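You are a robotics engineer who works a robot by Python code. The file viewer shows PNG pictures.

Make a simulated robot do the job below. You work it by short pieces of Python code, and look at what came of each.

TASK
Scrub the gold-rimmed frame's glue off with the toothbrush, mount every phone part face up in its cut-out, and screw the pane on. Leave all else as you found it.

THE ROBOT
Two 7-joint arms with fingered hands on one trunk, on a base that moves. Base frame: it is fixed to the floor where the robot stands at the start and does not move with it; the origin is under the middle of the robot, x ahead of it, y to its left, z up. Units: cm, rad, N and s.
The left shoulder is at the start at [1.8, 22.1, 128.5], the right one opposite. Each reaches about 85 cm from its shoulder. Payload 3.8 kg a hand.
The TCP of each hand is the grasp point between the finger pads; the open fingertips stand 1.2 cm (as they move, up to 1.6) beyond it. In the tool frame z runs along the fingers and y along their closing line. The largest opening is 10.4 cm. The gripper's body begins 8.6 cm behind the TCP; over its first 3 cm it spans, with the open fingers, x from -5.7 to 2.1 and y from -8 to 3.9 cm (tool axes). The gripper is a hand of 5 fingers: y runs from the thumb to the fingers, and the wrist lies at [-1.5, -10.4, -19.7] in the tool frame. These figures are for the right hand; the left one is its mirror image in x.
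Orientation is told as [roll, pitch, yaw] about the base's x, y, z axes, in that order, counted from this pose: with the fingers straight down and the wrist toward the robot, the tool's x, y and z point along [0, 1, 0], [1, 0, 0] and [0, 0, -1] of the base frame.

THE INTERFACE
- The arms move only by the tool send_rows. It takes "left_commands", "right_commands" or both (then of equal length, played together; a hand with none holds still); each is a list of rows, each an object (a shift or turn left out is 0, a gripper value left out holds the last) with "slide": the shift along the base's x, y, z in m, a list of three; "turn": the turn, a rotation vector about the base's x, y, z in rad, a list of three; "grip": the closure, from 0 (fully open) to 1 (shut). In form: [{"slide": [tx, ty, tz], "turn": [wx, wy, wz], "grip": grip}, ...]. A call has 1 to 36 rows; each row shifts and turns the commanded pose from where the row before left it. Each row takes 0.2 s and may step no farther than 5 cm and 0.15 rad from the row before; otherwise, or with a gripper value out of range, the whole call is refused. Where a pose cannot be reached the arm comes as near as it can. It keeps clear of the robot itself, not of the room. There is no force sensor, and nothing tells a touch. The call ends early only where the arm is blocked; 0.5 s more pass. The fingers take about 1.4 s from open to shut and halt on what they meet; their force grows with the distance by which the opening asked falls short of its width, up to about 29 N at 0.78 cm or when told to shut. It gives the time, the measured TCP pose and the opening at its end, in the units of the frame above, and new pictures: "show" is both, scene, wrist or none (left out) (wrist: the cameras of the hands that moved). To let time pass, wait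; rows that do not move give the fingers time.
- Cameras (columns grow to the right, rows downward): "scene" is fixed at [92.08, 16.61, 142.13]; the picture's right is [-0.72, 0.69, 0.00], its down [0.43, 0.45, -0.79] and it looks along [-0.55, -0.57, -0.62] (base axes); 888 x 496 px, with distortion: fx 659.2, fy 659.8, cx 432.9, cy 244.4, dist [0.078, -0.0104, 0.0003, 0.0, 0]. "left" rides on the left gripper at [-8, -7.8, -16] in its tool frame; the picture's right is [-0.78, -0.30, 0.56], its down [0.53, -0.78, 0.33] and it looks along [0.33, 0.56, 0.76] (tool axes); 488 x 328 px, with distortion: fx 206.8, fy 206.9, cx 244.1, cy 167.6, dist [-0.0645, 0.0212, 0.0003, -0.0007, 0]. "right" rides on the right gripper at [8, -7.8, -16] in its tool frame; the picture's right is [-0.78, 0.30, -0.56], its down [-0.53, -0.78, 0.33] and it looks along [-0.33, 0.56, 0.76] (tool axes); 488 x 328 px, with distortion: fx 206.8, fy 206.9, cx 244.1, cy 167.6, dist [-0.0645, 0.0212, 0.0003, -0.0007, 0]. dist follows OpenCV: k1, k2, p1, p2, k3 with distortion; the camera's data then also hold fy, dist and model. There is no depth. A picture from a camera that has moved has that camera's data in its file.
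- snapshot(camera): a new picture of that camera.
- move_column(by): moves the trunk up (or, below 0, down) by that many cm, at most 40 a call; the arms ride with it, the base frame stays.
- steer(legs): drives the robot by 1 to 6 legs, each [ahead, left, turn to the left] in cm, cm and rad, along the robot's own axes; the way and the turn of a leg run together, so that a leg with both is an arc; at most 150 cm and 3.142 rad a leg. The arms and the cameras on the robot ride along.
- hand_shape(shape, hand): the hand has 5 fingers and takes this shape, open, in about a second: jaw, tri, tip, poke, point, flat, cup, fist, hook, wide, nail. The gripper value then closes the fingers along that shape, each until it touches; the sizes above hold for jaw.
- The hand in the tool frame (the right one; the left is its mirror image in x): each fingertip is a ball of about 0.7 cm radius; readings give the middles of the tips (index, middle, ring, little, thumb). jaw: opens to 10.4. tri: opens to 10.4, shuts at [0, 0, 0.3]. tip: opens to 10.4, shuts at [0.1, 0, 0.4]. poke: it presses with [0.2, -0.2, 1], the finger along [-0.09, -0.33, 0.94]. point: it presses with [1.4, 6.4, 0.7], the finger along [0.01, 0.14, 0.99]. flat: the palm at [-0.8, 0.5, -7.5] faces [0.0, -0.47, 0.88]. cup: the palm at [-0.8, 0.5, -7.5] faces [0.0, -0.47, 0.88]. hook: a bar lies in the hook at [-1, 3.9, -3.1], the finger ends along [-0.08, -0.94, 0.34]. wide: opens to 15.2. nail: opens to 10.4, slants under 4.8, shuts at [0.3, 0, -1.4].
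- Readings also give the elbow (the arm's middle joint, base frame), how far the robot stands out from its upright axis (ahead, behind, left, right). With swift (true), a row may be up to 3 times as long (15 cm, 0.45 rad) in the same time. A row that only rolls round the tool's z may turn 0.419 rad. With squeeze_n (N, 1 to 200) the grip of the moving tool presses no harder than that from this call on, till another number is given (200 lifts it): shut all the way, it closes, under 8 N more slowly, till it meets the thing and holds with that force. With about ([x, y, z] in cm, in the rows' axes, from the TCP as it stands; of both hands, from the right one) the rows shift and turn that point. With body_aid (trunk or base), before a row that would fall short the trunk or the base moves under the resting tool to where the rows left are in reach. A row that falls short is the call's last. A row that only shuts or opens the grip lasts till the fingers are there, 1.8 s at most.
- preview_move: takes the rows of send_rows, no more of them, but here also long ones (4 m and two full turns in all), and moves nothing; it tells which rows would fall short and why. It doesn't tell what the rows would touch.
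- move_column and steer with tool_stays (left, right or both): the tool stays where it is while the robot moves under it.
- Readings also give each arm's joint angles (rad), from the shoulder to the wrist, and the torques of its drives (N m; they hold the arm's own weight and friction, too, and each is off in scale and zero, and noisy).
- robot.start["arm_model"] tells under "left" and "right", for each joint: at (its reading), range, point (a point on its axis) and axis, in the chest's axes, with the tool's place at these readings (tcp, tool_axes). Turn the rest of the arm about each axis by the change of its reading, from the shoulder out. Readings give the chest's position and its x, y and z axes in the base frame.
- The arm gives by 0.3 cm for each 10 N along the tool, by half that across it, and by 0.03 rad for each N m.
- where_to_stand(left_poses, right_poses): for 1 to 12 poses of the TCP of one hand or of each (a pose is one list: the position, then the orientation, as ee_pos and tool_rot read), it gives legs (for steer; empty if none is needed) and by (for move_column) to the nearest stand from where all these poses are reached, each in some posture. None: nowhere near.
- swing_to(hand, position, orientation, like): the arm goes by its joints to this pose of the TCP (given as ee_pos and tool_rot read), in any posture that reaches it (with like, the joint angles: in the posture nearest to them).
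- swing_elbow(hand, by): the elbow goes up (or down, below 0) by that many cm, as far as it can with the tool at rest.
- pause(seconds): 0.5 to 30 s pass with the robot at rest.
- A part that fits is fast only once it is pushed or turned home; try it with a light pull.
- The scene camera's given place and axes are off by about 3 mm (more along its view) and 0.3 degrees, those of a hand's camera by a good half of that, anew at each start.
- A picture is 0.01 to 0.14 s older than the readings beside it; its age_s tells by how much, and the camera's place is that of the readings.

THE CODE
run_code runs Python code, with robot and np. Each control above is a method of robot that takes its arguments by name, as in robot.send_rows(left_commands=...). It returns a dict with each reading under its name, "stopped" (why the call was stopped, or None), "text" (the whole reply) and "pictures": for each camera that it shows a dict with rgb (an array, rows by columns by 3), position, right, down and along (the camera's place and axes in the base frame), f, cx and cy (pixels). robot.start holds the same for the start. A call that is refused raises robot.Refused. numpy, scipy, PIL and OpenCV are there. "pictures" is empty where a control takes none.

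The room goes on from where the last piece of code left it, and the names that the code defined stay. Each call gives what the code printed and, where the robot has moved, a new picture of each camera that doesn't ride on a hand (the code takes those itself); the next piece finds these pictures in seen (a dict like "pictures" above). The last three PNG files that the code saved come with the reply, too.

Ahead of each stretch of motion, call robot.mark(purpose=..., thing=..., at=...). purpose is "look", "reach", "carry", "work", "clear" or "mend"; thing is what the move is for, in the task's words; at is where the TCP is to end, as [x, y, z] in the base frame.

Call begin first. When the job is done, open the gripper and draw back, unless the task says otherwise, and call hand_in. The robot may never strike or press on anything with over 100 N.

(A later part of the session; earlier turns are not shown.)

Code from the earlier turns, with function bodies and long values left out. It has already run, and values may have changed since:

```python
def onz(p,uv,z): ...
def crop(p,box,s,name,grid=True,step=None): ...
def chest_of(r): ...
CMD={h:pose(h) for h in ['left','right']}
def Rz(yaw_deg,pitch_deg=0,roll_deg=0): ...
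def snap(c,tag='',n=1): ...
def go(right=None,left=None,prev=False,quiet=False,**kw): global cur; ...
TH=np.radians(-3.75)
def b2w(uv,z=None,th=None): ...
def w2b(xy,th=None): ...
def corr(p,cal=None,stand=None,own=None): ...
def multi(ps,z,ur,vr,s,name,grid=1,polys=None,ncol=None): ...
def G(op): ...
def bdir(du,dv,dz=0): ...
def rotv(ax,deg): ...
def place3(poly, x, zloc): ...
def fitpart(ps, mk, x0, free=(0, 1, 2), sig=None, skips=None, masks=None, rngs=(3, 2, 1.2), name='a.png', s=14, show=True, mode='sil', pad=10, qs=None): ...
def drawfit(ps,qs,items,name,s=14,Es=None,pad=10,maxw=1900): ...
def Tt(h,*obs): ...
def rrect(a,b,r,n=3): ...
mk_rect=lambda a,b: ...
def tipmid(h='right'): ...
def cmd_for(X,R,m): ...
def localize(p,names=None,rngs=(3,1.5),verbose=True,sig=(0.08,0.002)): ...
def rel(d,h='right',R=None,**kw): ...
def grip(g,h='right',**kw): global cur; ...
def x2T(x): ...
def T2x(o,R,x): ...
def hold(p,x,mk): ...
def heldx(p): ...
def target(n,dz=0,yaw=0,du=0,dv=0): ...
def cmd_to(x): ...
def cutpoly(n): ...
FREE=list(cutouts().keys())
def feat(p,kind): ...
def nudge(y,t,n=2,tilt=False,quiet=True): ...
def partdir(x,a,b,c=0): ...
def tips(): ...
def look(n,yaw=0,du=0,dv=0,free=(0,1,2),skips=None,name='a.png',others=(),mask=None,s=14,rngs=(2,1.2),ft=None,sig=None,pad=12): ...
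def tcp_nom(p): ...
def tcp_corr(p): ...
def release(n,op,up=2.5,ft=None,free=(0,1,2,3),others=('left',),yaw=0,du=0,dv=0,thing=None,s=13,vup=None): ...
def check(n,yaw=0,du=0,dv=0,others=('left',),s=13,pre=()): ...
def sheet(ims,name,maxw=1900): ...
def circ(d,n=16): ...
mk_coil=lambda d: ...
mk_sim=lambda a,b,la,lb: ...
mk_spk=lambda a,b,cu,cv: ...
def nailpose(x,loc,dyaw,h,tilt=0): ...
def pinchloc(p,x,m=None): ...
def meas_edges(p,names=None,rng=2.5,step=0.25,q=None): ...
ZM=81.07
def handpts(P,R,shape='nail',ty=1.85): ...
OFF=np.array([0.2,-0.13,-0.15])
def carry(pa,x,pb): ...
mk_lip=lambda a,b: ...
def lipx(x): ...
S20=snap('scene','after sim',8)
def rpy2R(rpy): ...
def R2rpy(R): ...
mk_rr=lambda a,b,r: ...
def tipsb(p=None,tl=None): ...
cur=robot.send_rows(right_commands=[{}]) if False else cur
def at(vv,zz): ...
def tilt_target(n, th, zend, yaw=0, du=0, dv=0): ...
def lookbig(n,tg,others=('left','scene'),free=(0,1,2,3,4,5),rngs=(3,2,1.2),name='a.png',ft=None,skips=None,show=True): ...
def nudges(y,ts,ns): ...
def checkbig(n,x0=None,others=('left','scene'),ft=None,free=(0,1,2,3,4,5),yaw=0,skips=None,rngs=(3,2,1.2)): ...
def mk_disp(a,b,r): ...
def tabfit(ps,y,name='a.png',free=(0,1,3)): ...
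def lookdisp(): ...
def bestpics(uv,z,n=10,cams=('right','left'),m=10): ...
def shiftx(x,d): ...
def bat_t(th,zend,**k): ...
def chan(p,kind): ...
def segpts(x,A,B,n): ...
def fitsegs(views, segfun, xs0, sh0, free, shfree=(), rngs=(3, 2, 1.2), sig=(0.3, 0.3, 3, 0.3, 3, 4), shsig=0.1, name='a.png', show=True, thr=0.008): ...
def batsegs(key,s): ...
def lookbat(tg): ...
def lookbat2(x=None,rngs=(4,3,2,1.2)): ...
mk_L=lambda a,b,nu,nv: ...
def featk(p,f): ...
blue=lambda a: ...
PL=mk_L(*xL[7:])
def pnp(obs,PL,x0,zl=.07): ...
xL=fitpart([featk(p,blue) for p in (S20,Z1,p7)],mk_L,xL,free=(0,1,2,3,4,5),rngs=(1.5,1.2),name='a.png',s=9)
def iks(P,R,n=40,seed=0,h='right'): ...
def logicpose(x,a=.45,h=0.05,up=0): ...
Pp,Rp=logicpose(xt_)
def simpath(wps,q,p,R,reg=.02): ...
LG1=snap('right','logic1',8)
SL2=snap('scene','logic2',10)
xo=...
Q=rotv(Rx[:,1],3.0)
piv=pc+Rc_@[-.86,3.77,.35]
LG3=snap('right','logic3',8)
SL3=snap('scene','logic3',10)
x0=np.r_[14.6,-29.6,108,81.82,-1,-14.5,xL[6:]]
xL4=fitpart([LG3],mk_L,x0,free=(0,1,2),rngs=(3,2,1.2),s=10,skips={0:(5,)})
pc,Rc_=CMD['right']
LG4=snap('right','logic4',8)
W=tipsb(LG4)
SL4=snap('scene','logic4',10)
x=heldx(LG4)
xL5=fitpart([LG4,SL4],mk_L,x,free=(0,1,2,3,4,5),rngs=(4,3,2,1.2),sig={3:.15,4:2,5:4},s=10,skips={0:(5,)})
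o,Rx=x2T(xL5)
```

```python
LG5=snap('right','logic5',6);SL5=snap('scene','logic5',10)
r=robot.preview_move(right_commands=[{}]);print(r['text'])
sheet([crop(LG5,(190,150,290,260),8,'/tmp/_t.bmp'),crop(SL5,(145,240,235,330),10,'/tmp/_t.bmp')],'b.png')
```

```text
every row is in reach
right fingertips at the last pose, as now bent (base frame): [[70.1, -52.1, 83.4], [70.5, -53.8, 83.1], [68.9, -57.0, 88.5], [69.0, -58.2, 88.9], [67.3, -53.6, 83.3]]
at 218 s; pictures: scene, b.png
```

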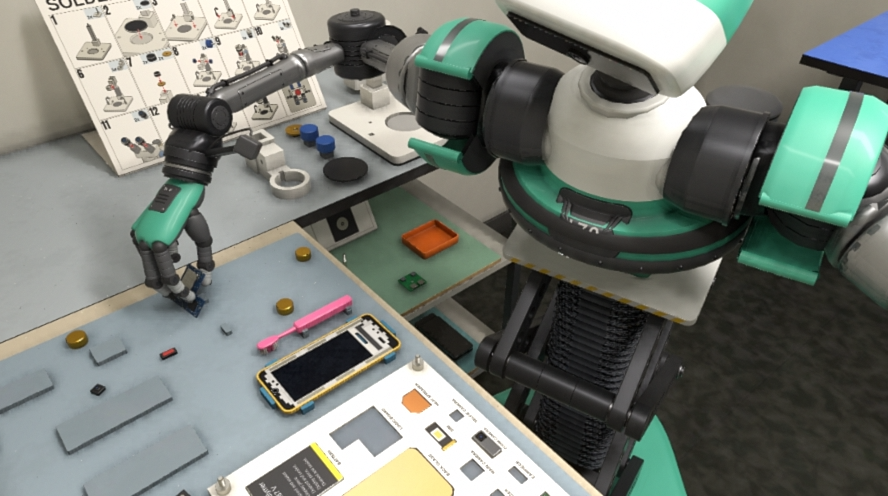

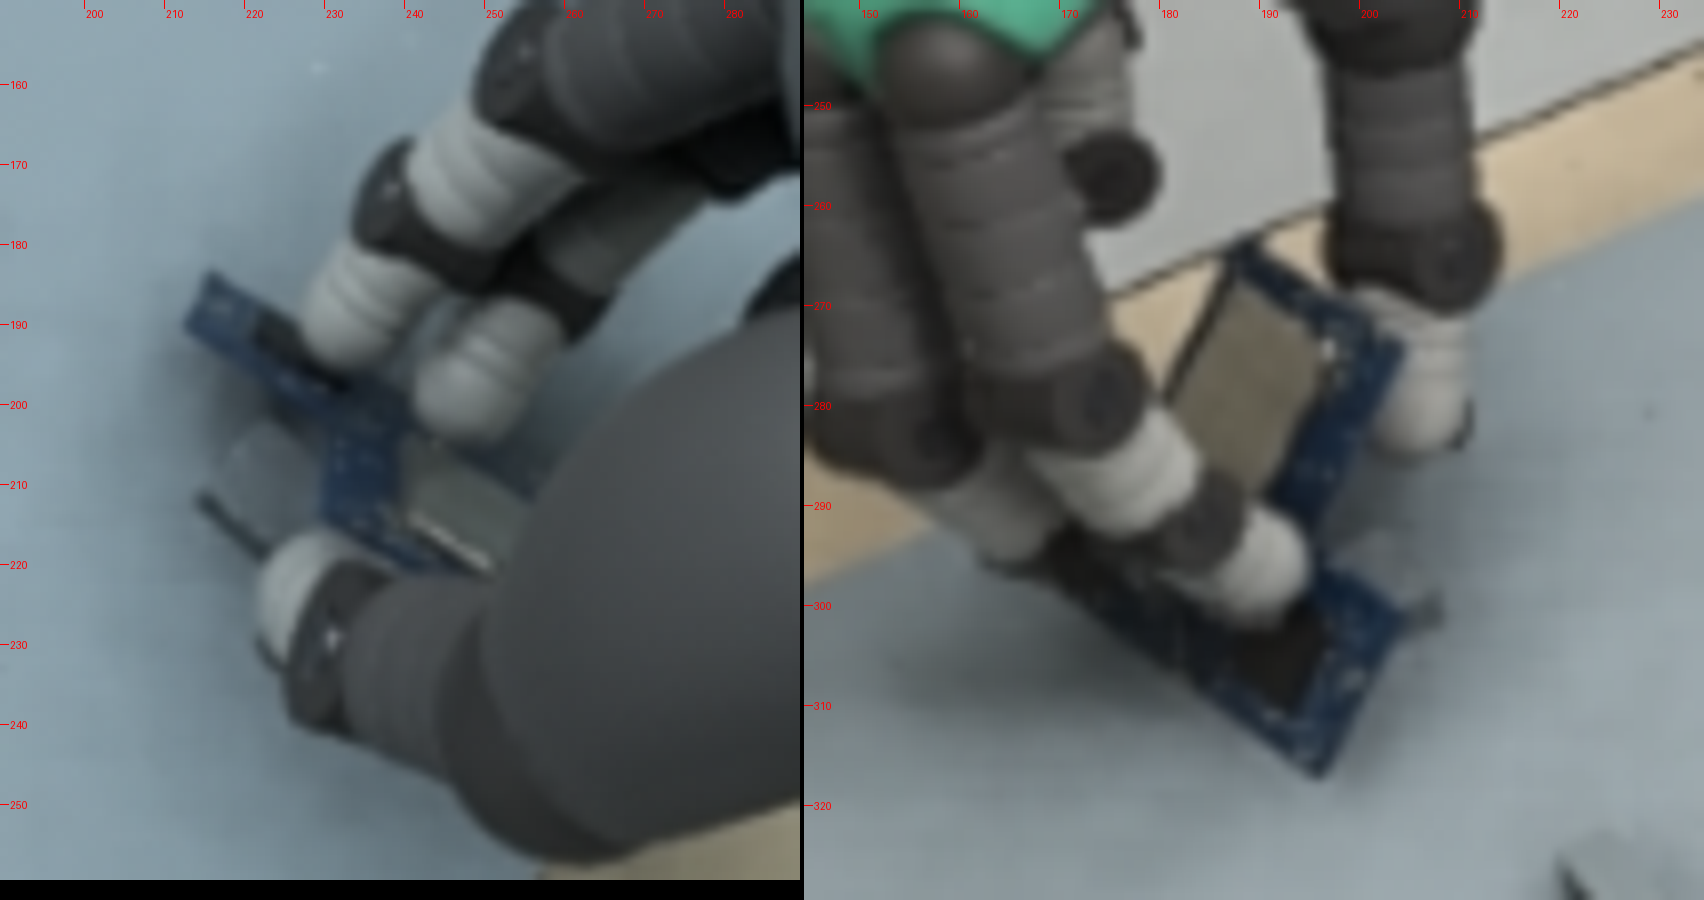

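```python
obs=[(SL5,5,(188.5,263)),(SL5,4,(204.5,274)),(SL5,2,(204.5,301)),(SL5,1,(196,317.5)),(LG5,1,(216,183)),(LG5,2,(212,190)),(LG5,3,(230,203)),(LG5,4,(229.5,215))]
x6=pnp(obs,PL,np.r_[14.6,-29.6,108,82.8,45,-5,xL[6:]],zl=.05)
V=place3(PL,x6,0)[0];print(np.round(np.c_[w2b(V),V[:,2]],2))
o,Rx=x2T(x6);W=tipsb(LG5);print(np.round((W[[0,1,4]]-o)@Rx,2))
drawfit([LG5,SL5],[corr(LG5),corr(SL5)],[(PL,.1,x6)],'a.png',12)
# riser corners
print('riser corner',w2b(np.array(onz(corr(LG5),np.array([[213.5,211.5]]),81.87)).reshape(-1)),w2b(np.array(onz(corr(LG1),np.array([[209.3,212.5]]),81.87)).reshape(-1)),w2b(np.array(onz(corr(LG1),np.array([[217.5,219.5]]),81.87)).reshape(-1)))
multi([LG5,LG1,SL5,S20],81.87,(10,20),(-34,-24),45,'b.png',grid=1)
```

```text
pnp [ 14.86 -29.44  99.92  82.85  44.91  -2.17] 0.75
[[ 17.23 -31.89  80.85]
 [ 16.23 -26.2   81.07]
 [ 14.51 -26.56  82.82]
 [ 14.87 -28.63  82.74]
 [ 12.86 -29.06  84.78]
 [ 13.5  -32.69  84.64]]
   index [ 15.78 -27.92] 83.43 [0.91 1.51 0.4 ]
   middle [ 16.29 -29.63] 83.02 [-0.92  1.48  0.45]
   thumb [ 13.   -29.73] 83.22 [-0.01 -1.69  0.33]
[[ 1.36 -0.46  1.19]
 [-0.42 -0.85  1.1 ]
 [ 0.05  1.59 -1.08]]
riser corner [ 13.447 -27.976] [ 13.538 -27.914] [ 13.535 -28.978]
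at 218 s; pictures: a.png, b.png
```

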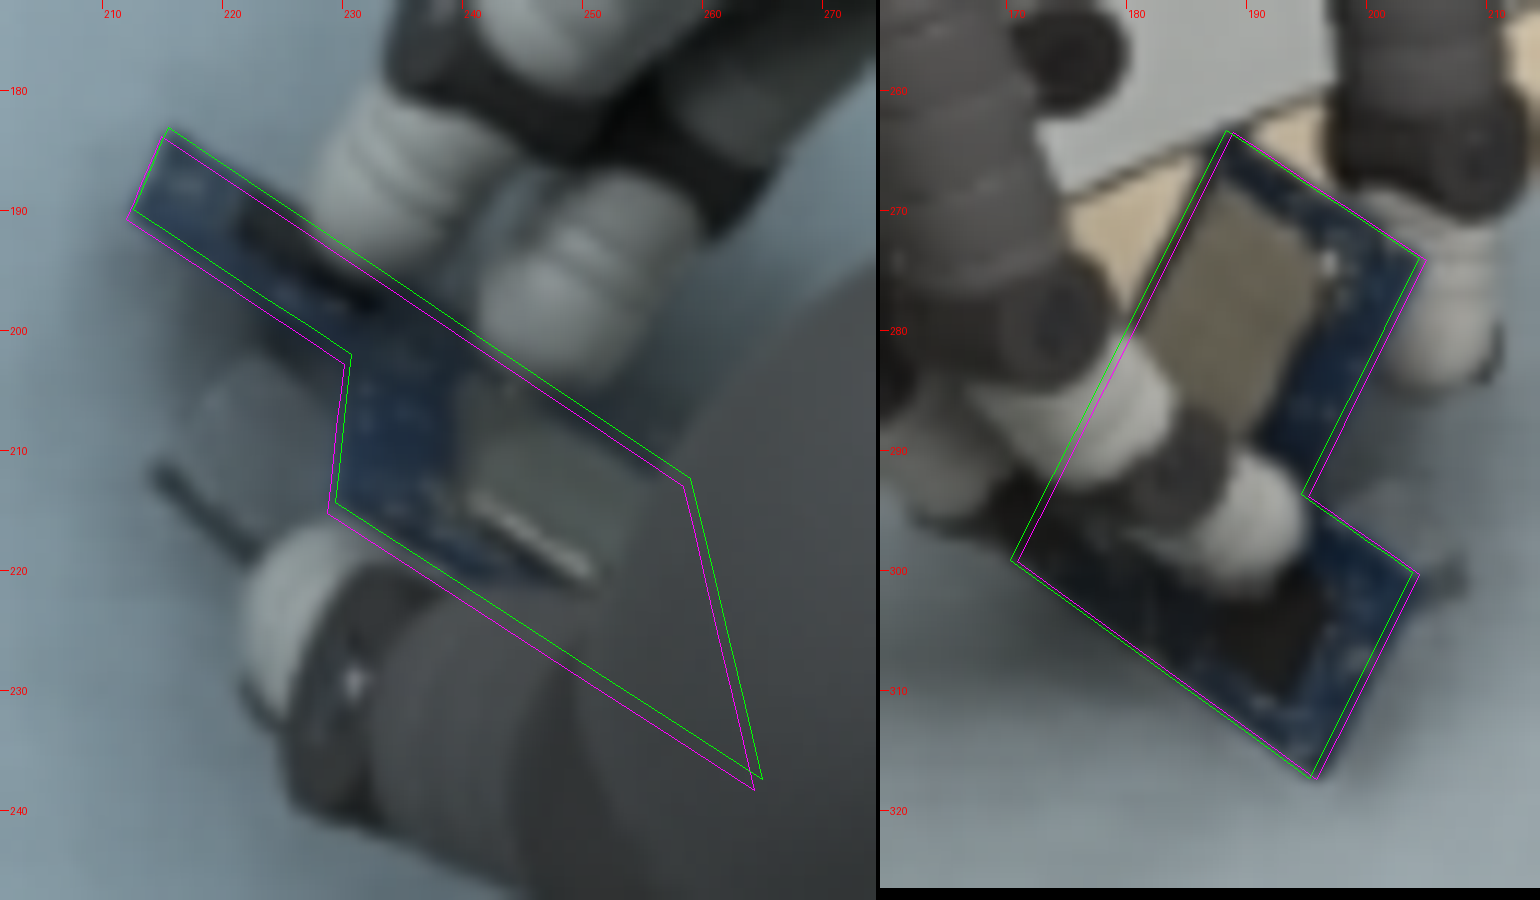

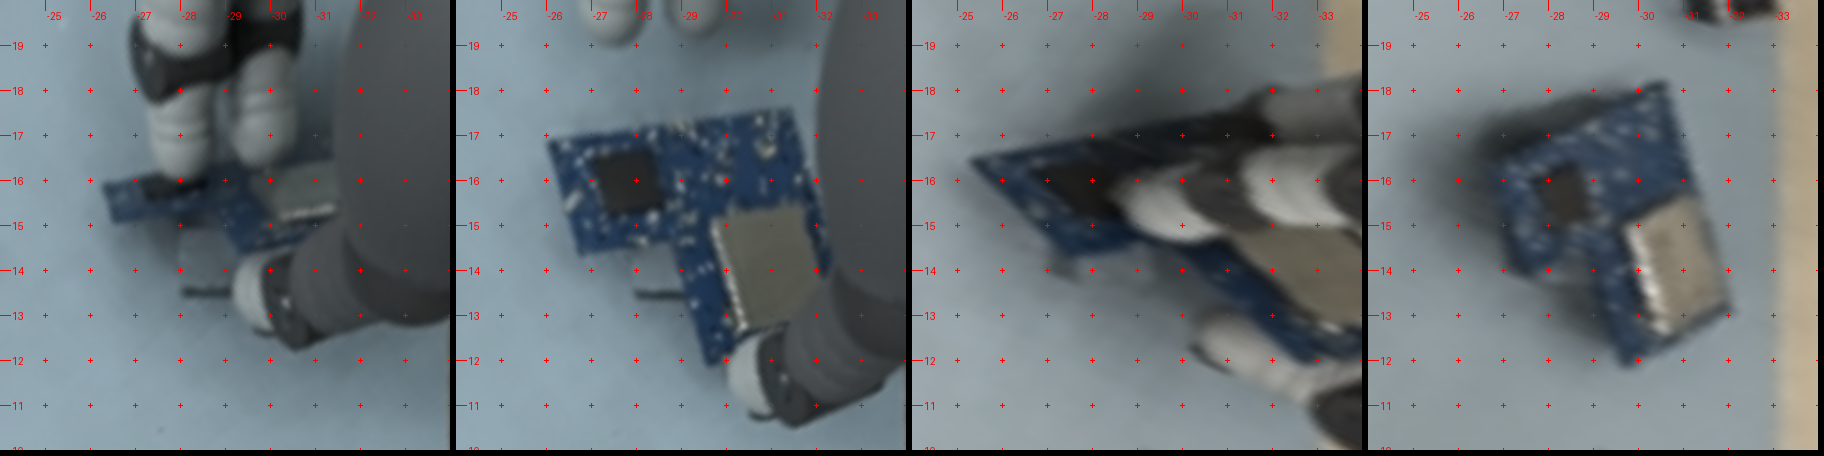

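```python
pc,Rc_=CMD['right']
robot.mark(purpose='mend',thing='logic board',at=list(map(float,b2w([21,-29],83))))
Rn=Rz(np.degrees(TH)+10,0,4)
go(right=[dict(p=pc+bdir(2.1,.37,0),R=Rn,n=6),dict(n=2)])
print(cur['right_fingertips'])
LG6=snap('right','logic6',6);SL6=snap('scene','logic6',10)
sheet([crop(LG6,(190,150,290,260),8,'/tmp/_t.bmp'),crop(SL6,(130,240,220,330),10,'/tmp/_t.bmp')],'b.png')
```

```text
right t 219.7 pos [ 70.89 -53.16  83.61] err [ 0.1  -0.15 -0.08] rpy [3.6 0.3 5.9] open 0.29 elbow [30.39, -68.91, 102.66] q [1.97, 2.049, -1.693, 2.258, 1.321, -0.984, 0.442] chest [24.54, -19.33, 105.31]
[[0.92, 0.49, 0.31], [-0.86, 0.69, 0.33], [-2.51, -0.53, -6.51], [-3.57, -0.57, -7.0], [-0.05, -0.77, 0.21]]
at 220 s; pictures: scene, b.png
```

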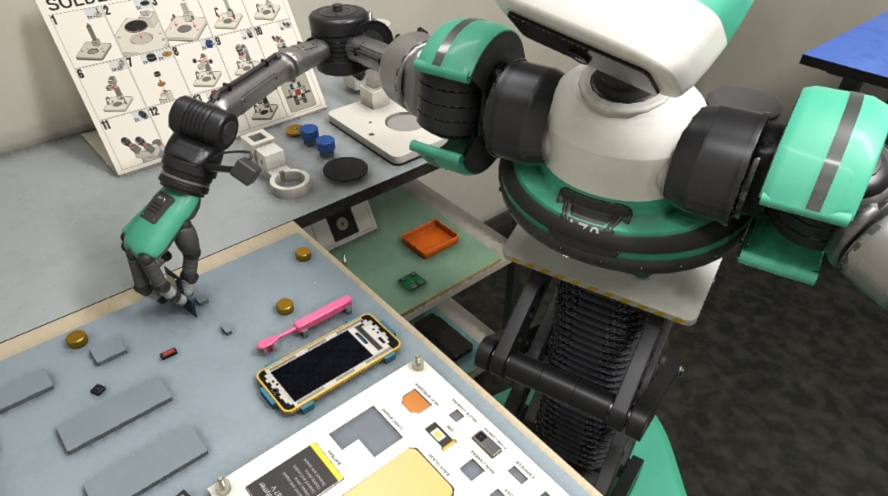

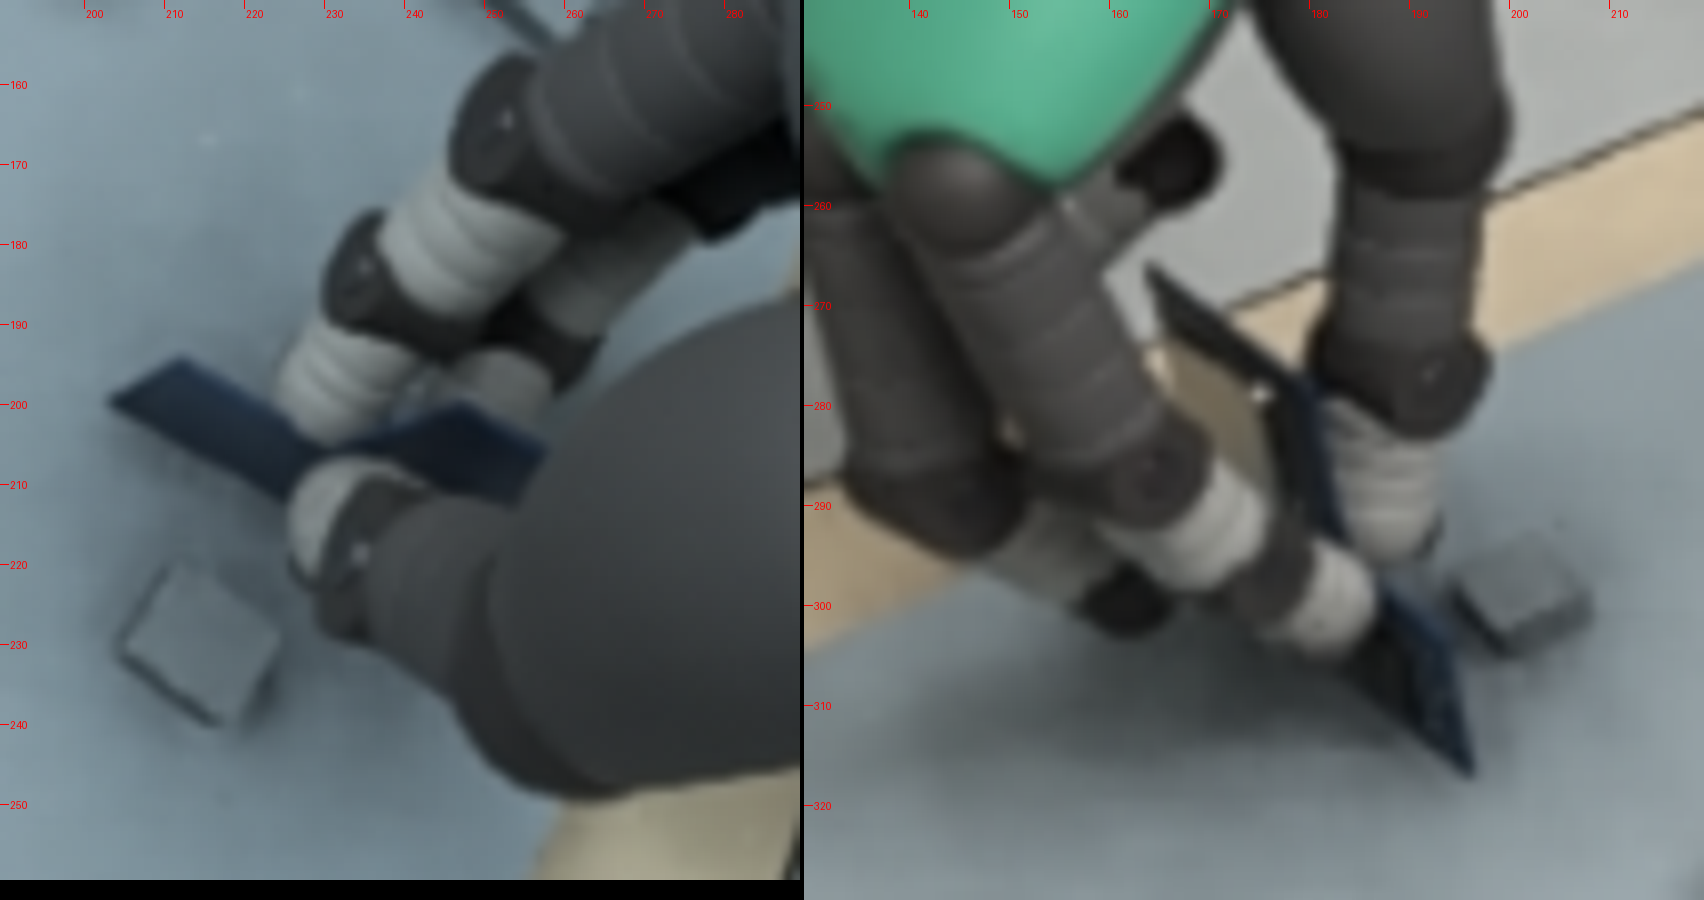

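```python
obs=[(SL6,5,(164,265.5)),(SL6,4,(179.5,277)),(SL6,2,(193.5,303.5)),(SL6,1,(196.3,317.3)),(LG6,1,(203,199.5)),(LG6,2,(212,194)),(LG6,4,(247.5,199.5))]
x7=pnp(obs,PL,np.r_[16.8,-29.2,100,83.7,85,0,xL[6:]],zl=.05)
V=place3(PL,x7,0)[0];print(np.round(np.c_[w2b(V),V[:,2]],2))
o,Rx=x2T(x7);W=tipsb(LG6);print(np.round((W[[0,1,4]]-o)@Rx,2))
drawfit([LG6,SL6],[corr(LG6),corr(SL6)],[(PL,.1,x7)],'a.png',10)
hold(LG6,x7,mk_L)
```

```text
pnp [ 16.38 -29.18  98.35  83.71  86.95  -0.41] 0.99
[[ 16.94 -32.01  81.  ]
 [ 16.09 -26.28  81.04]
 [ 15.97 -26.32  83.52]
 [ 16.27 -28.39  83.51]
 [ 16.12 -28.43  86.4 ]
 [ 16.66 -32.09  86.37]]
   index [ 16.87 -27.87] 83.39 [0.92 0.49 0.31]
   middle [ 17.37 -29.58] 83.26 [-0.86  0.69  0.33]
   thumb [ 15.79 -29.05] 83.44 [-0.05 -0.77  0.21]
[[ 1.22 -0.36  0.66]
 [-0.55 -0.49  0.9 ]
 [ 0.22 -0.24 -0.57]]
in tool [-0.266 -0.22  -0.076]
at 220 s; pictures: a.png
```

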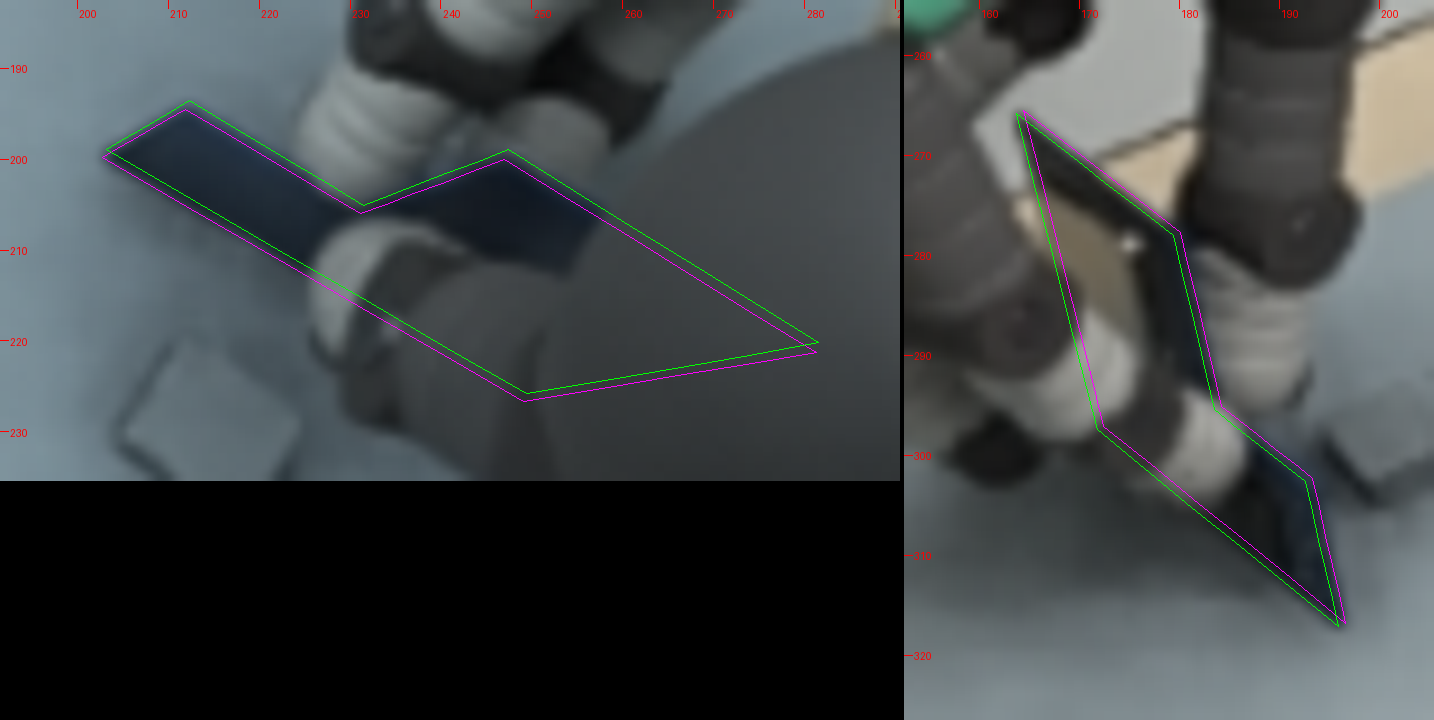

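```python
t=x7.copy();ph=np.radians(72)
t[:6]=[22.5-2.69*np.cos(ph),-28.6,90,81.05+2.69*np.sin(ph),72,0]
Pt,Rt=cmd_to(t);pc,Rc_=CMD['right']
o0,Ra=x2T(x7);o1,Rb_=x2T(t);dR=Rb_@Ra.T;Pt=o1+dR@(pc+OFF-o0)-OFF;Rt=dR@Rc_
print(Pt,np.degrees(R2rpy(Rt)))
go(right=[dict(p=pc+bdir(.4,0,.5),n=1),dict(p=Pt+bdir(-.5,0,.55),R=Rt,n=4),dict(p=Pt,n=2)])
LG7=snap('right','logic7',4);SL7=snap('scene','logic7',6)
go(right=[dict(p=Pt+bdir(-.3,0,.7),n=5,g0=G(.5),g=G(6.5)),dict(p=Pt+bdir(-1.5,.2,1.5),n=3),dict(p=Pt+bdir(-2.2,.2,3.2),n=2)])
LG8=snap('right','logic8',6);SL8=snap('scene','logic8',10)
sheet([crop(SL7,(90,250,220,350),7,'/tmp/_t.bmp'),crop(SL8,(90,250,220,350),7,'/tmp/_t.bmp'),crop(LG8,(160,130,300,280),5,'/tmp/_t.bmp')],'b.png')
```

```text
[ 76.192 -52.841  83.661] [  3.144 -14.936  -2.332]
right t 221.4 pos [ 76.41 -52.99  83.78] err [ 0.22 -0.15  0.12] rpy [  2.6 -14.4  -2.1] open 0.31 elbow [31.83, -69.15, 101.6] q [2.025, 2.0, -1.861, 2.272, 0.848, -0.791, 0.841] chest [24.39, -19.56, 105.43]
right t 223.9 pos [ 74.23 -52.51  86.69] err [ 0.22 -0.02 -0.17] rpy [  2.6 -14.4  -2.1] open 6.43 elbow [29.51, -68.9, 101.92] q [2.019, 2.075, -1.752, 2.356, 0.949, -0.866, 0.782] chest [24.43, -19.56, 105.42]
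at 224 s; pictures: scene, b.png
```

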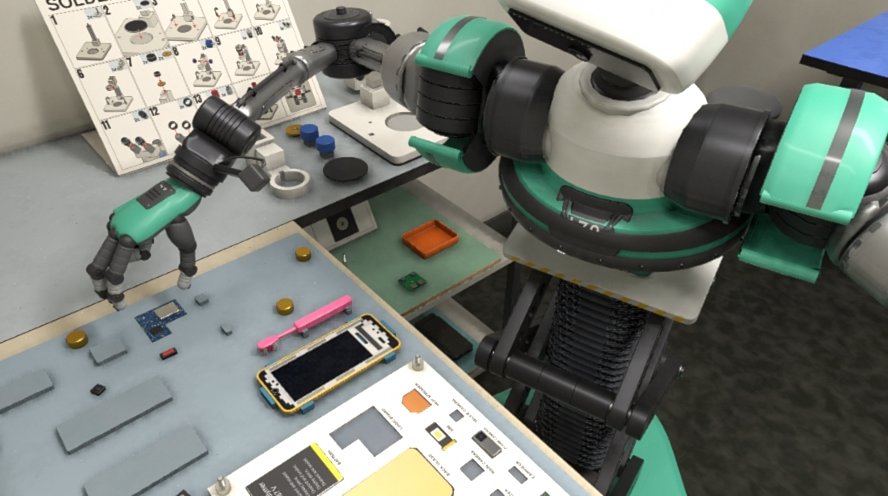

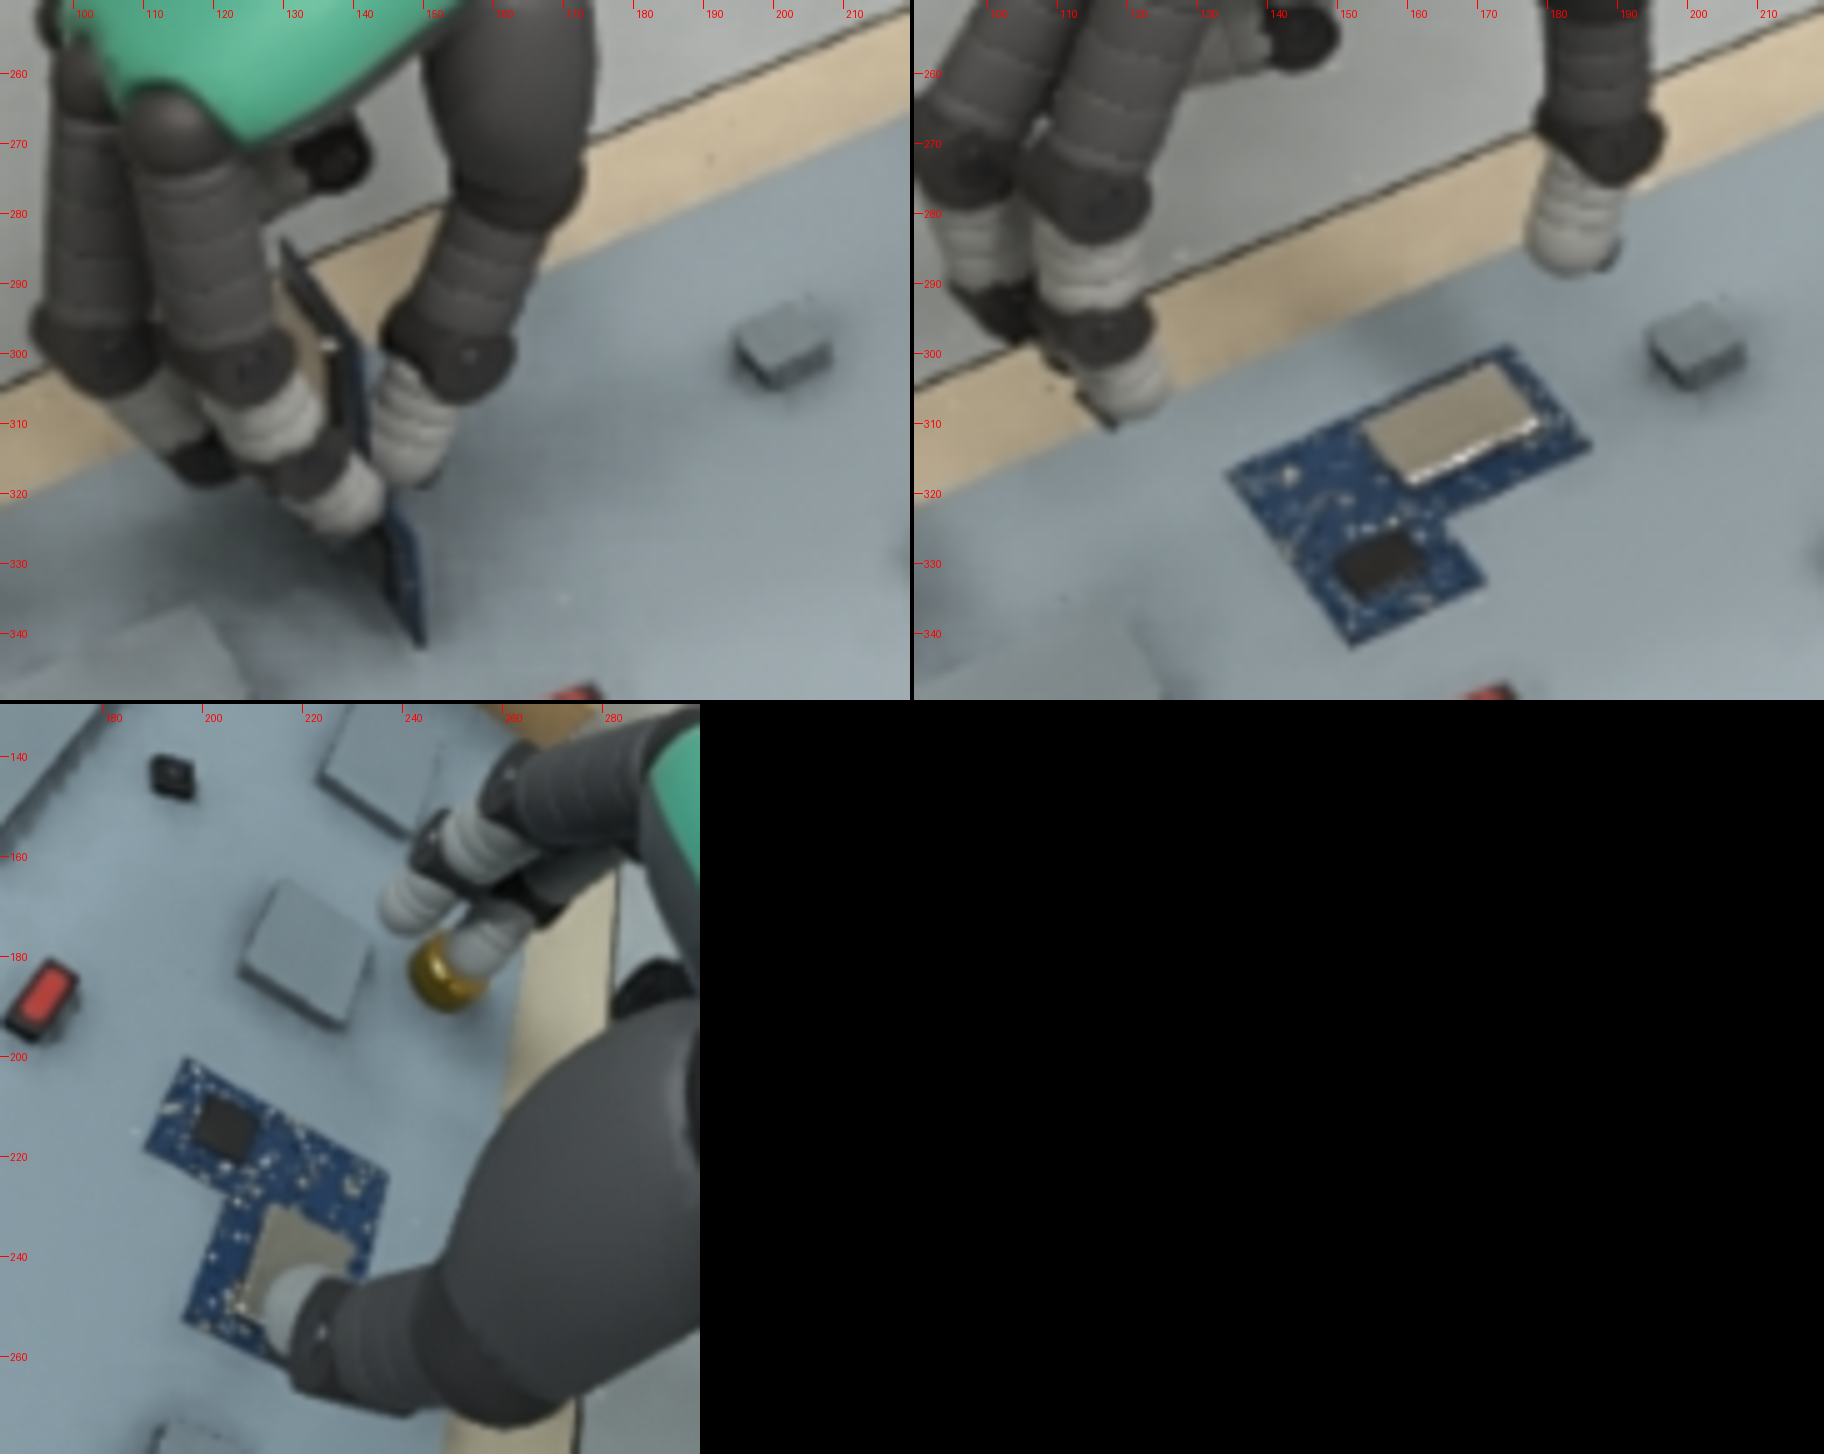

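```python
xL8=fitpart([LG8,SL8],mk_L,np.r_[19.7,-28.6,90,ZM,0,0,xL[6:]],free=(0,1,2),rngs=(4,3,2,1.2),show=False)
P,R=nailpose(xL8,[-1.05,.55],0,1.3)
robot.mark(purpose='reach',thing='logic board',at=list(map(float,P-[0,0,1.3])))
cur=robot.hand_shape(shape='nail',hand='right')
pc,Rc_=CMD['right']
wps=[dict(p=P+[0,0,2.5],R=R,w=.14,g0=G(9),g=G(4.6)),dict(p=P,n=3)]
r=go(right=wps,prev=True)
if 'every row' in r['text']:
    go(right=wps);tips()
    LG9=snap('right','logic9',8);localize(LG9,FREE)
    xL9=fitpart([LG9],mk_L,xL8,free=(0,1,2),rngs=(3,2,1.2),s=10);print(pinchloc(LG9,xL9))
```

```text
fit [ 19.572 -28.565  90.57   81.07    0.      0.      0.1     5.79    5.38    0.8    -0.205] res [(60, 0.25), (74, 0.2)]
preview 15 every row is in reach
right fingertips at the last pose, as now bent (base frame): [[74.0, -48.2, 81.4], [74.5, -54.5, 86.0], [76.1, -54.9, 87.3], [77.3, -55.0, 87.9], [73.3, -60.0, 81.5]]
right t 228.4 pos [ 73.75 -54.15  81.62] err [ 0.4  -0.26 -0.16] rpy [-0.1  0.3 86.8] open 4.59 elbow [41.57, -67.97, 103.81] q [1.998, 1.642, -1.808, 1.588, 2.19, -1.356, -1.408] chest [24.5, -19.51, 105.57]
tips [0.05, 2.97, -1.4] [0.22, -3.12, -1.53] gap 6.09
loc right 104 res 0.04 [-0.007  0.027  0.034] [ 0.108 -0.001 -0.076]
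fit [ 19.53  -28.293  90.299  81.07    0.      0.      0.1     5.79    5.38    0.8    -0.205] res [(72, 0.15)]
[-1.304  0.385  1.351]
at 228 s; pictures: scene, a.png
```

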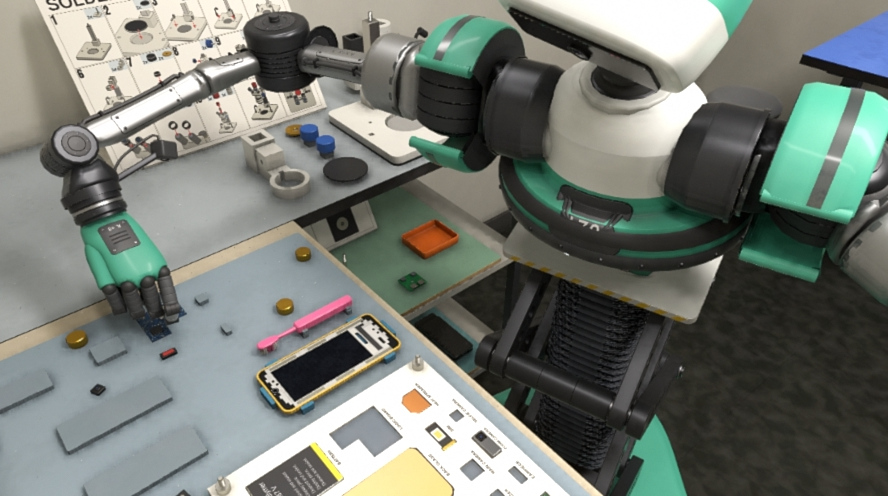

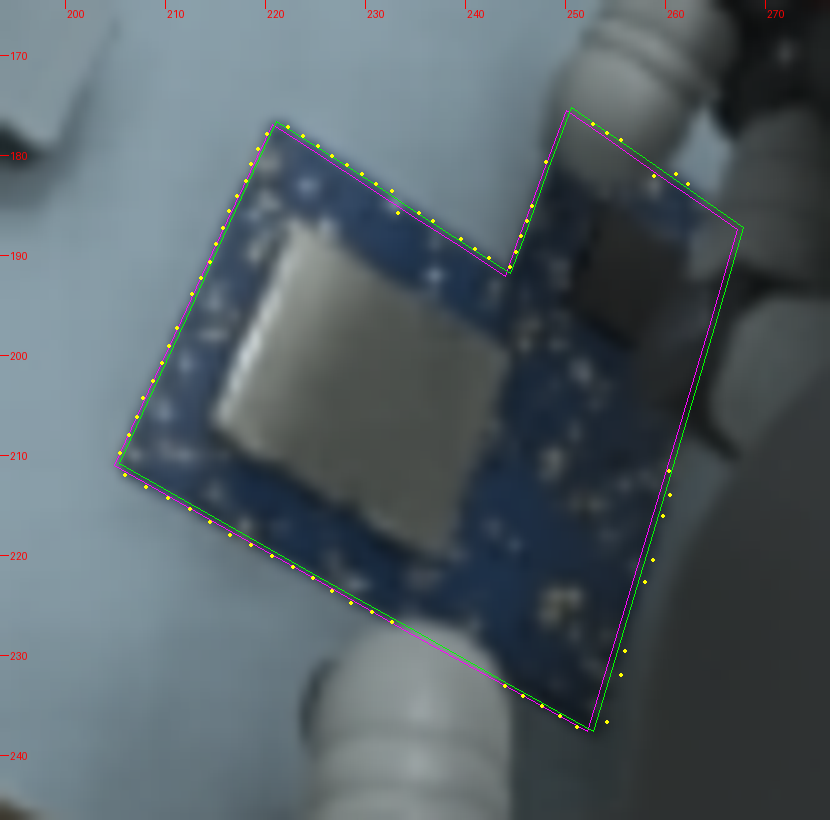

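```python
pl_=pinchloc(LG9,xL9);d=partdir(xL9,-1.05-pl_[0],.63-pl_[1],0);pc,Rc_=CMD['right']
go(right=[dict(p=pc+d+[0,0,-.6],n=2),dict(p=pc+d+[0,0,-pl_[2]-0.02],n=3)]);tips()
LG10=snap('right','logic10',6);localize(LG10,FREE)
xL10=fitpart([LG10],mk_L,xL9,free=(0,1,2),rngs=(3,2,1.2),show=False);pl_=pinchloc(LG10,xL10);print(pl_)
if pl_[2]<.07 and abs(pl_[0]+1.05)<.3 and pl_[1]>.45:
    grip(1,squeeze_n=5);tips()
    LG11=snap('right','logic11',6);localize(LG11,FREE)
    xL11=fitpart([LG11],mk_L,xL10,free=(0,1,2),rngs=(3,2,1.2),s=10);print(pinchloc(LG11,xL11))
```

```text
right t 229.9 pos [ 73.35 -53.73  80.32] err [ 0.23 -0.11 -0.09] rpy [-0.2  0.4 86.7] open 4.58 elbow [42.07, -68.1, 103.87] q [1.976, 1.644, -1.822, 1.6, 2.194, -1.318, -1.422] chest [24.47, -19.51, 105.57]
tips [0.05, 2.97, -1.4] [0.06, -3.04, -1.5] gap 6.01
loc right 68 res 0.05 [0.068 0.029 0.061] [ 0.041 -0.034 -0.03 ]
fit [ 19.534 -28.366  90.329  81.07    0.      0.      0.1     5.79    5.38    0.8    -0.205] res [(56, 0.13)]
[-1.009  0.597  0.049]
grip 230.7 open 3.43 [0.15, 2.28, -1.41] [-0.91, -0.43, -4.75] [0.1, -2.49, -1.52] pos [73.49, -53.59, 80.47] None
tips [0.15, 2.28, -1.41] [0.1, -2.49, -1.52] gap 4.77
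loc right 81 res 0.06 [ 0.005  0.004 -0.011] [ 0.029 -0.003 -0.041]
fit [ 19.538 -28.453  90.411  81.07    0.      0.      0.1     5.79    5.38    0.8    -0.205] res [(38, 0.12)]
[-0.705  0.587  0.067]
at 231 s; pictures: scene, a.png
```

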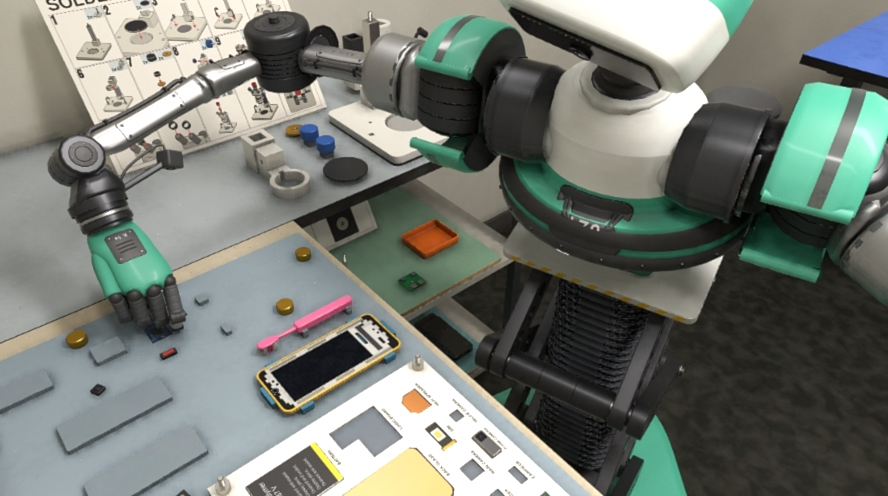

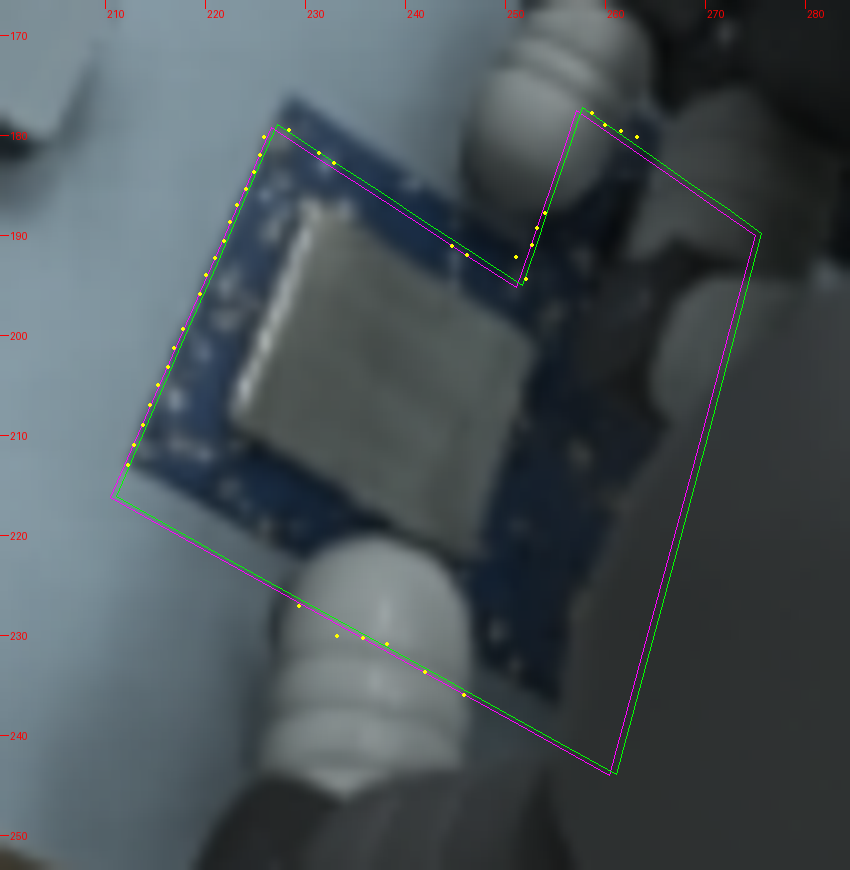

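```python
import inspect
x=xL11.copy();x[1]+=0.3
xL12=fitpart([LG11],mk_L,x,rngs=(1.6,1.2),s=10,pad=25)
print(pinchloc(LG11,xL12), mk_L(*xL12[7:]))
```

```text
fit [ 19.538 -28.131  90.194  81.07    0.      0.      0.1     5.79    5.38    0.8    -0.205] res [(51, 0.11)]
[-1.03   0.586  0.067] [[-2.895 -2.69 ]
 [ 2.895 -2.69 ]
 [ 2.895 -0.205]
 [ 0.8   -0.205]
 [ 0.8    2.69 ]
 [-2.895  2.69 ]]
at 231 s; pictures: a.png
```

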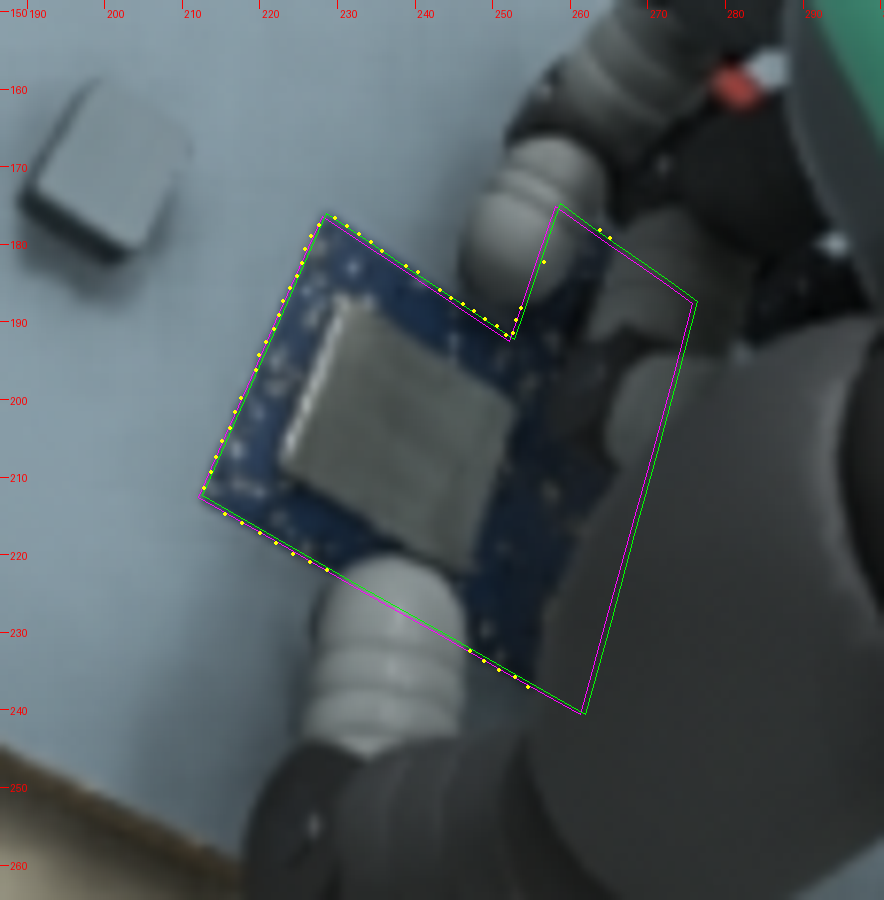

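```python
hold(LG11,xL12,mk_L)
pt,Rt=cmd_to(target('logic',0,0));print(pt,np.degrees(R2rpy(Rt)) if 'R2rpy' in globals() else Rt)
robot.mark(purpose='carry',thing='logic board',at=[float(a) for a in pt+OFF])
p,R=CMD['right']
go(right=[dict(p=p+[0,0,.6],n=1),dict(p=p+[0,0,1.4],n=1),dict(p=p+[0,0,2.2],n=1)])
LG12=snap('right','logic lifted',6);localize(LG12,[k for k in FREE if k!='logic'])
x=heldx(LG12);print(x)
y=fitpart([LG12],mk_L,x,rngs=(1.6,1.2),s=10,pad=25)
tips()
```

```text
in tool [-0.445  0.944 -0.673]
[ 65.948 -19.393  81.891] [-0.201  0.161 -3.512]
right t 232.0 pos [ 73.46 -53.9   82.46] err [ 0.34 -0.28 -0.15] rpy [-0.2  0.3 86.6] open 3.14 elbow [41.72, -68.1, 104.27] q [1.993, 1.651, -1.778, 1.606, 2.185, -1.368, -1.388] chest [24.5, -19.51, 105.57]
loc right 84 res 0.05 [-0.02   0.007  0.001] [ 0.01  -0.013  0.022]
[ 19.583 -28.377  90.236  83.11    0.051   0.171   0.1     5.79    5.38    0.8    -0.205]
fit [ 19.606 -28.295  89.844  83.11    0.051   0.171   0.1     5.79    5.38    0.8    -0.205] res [(38, 0.15)]
tips [0.27, 2.31, -1.3] [0.16, -2.57, -1.47] gap 4.88
at 232 s; pictures: scene, a.png
```

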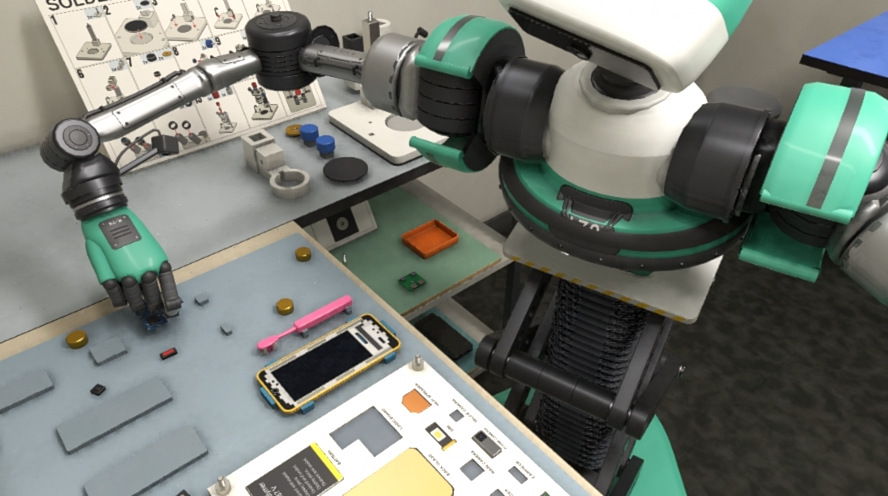

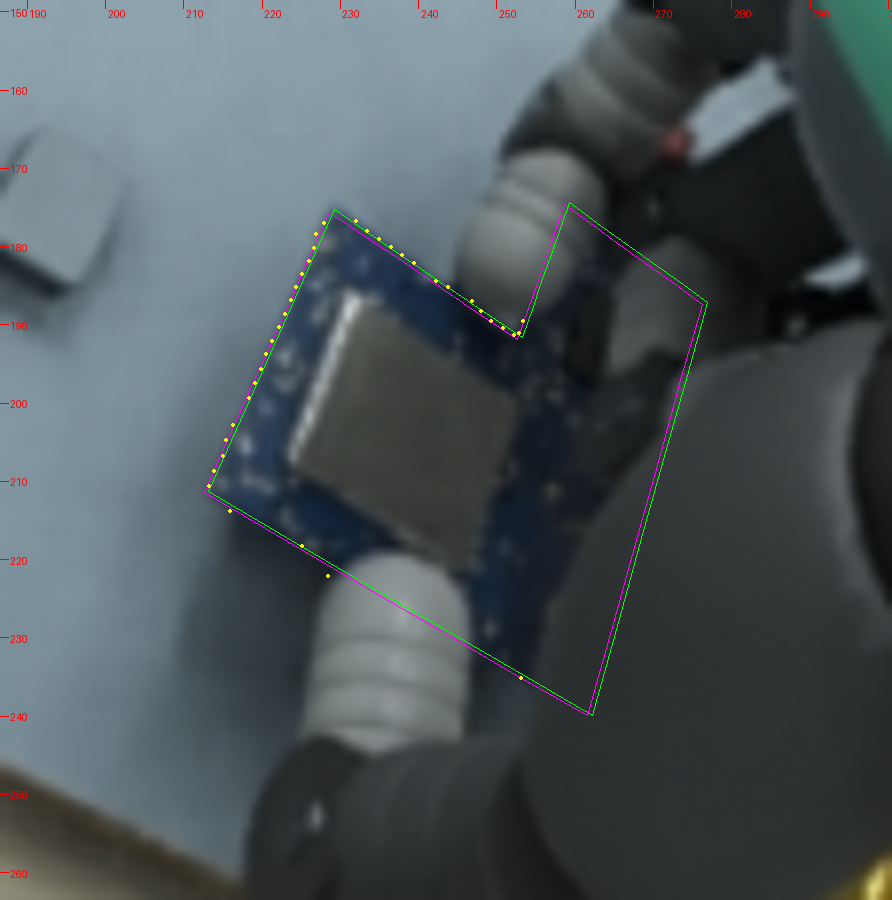

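```python
ph,Rh=cmd_to(target('logic',0.7,0))
wps=[dict(p=[73.5,-48,85.5],R=Rz(72)),dict(p=[72.5,-35,86],R=Rz(35)),dict(p=ph+[1,-2.5,2.7],R=Rz(0)),dict(p=ph+[0,0,1],R=Rh,n=2),dict(p=ph,R=Rh,n=2)]
go(right=wps,prev=True)
cp,cR=chest_of(cur)
```

```text
preview 16 every row is in reach
right fingertips at the last pose, as now bent (base frame): [[68.6, -19.5, 83.7], [66.0, -20.4, 88.1], [65.6, -22.0, 88.8], [65.4, -23.1, 89.3], [63.8, -19.2, 84.0]]
at 232 s; pictures: scene
```

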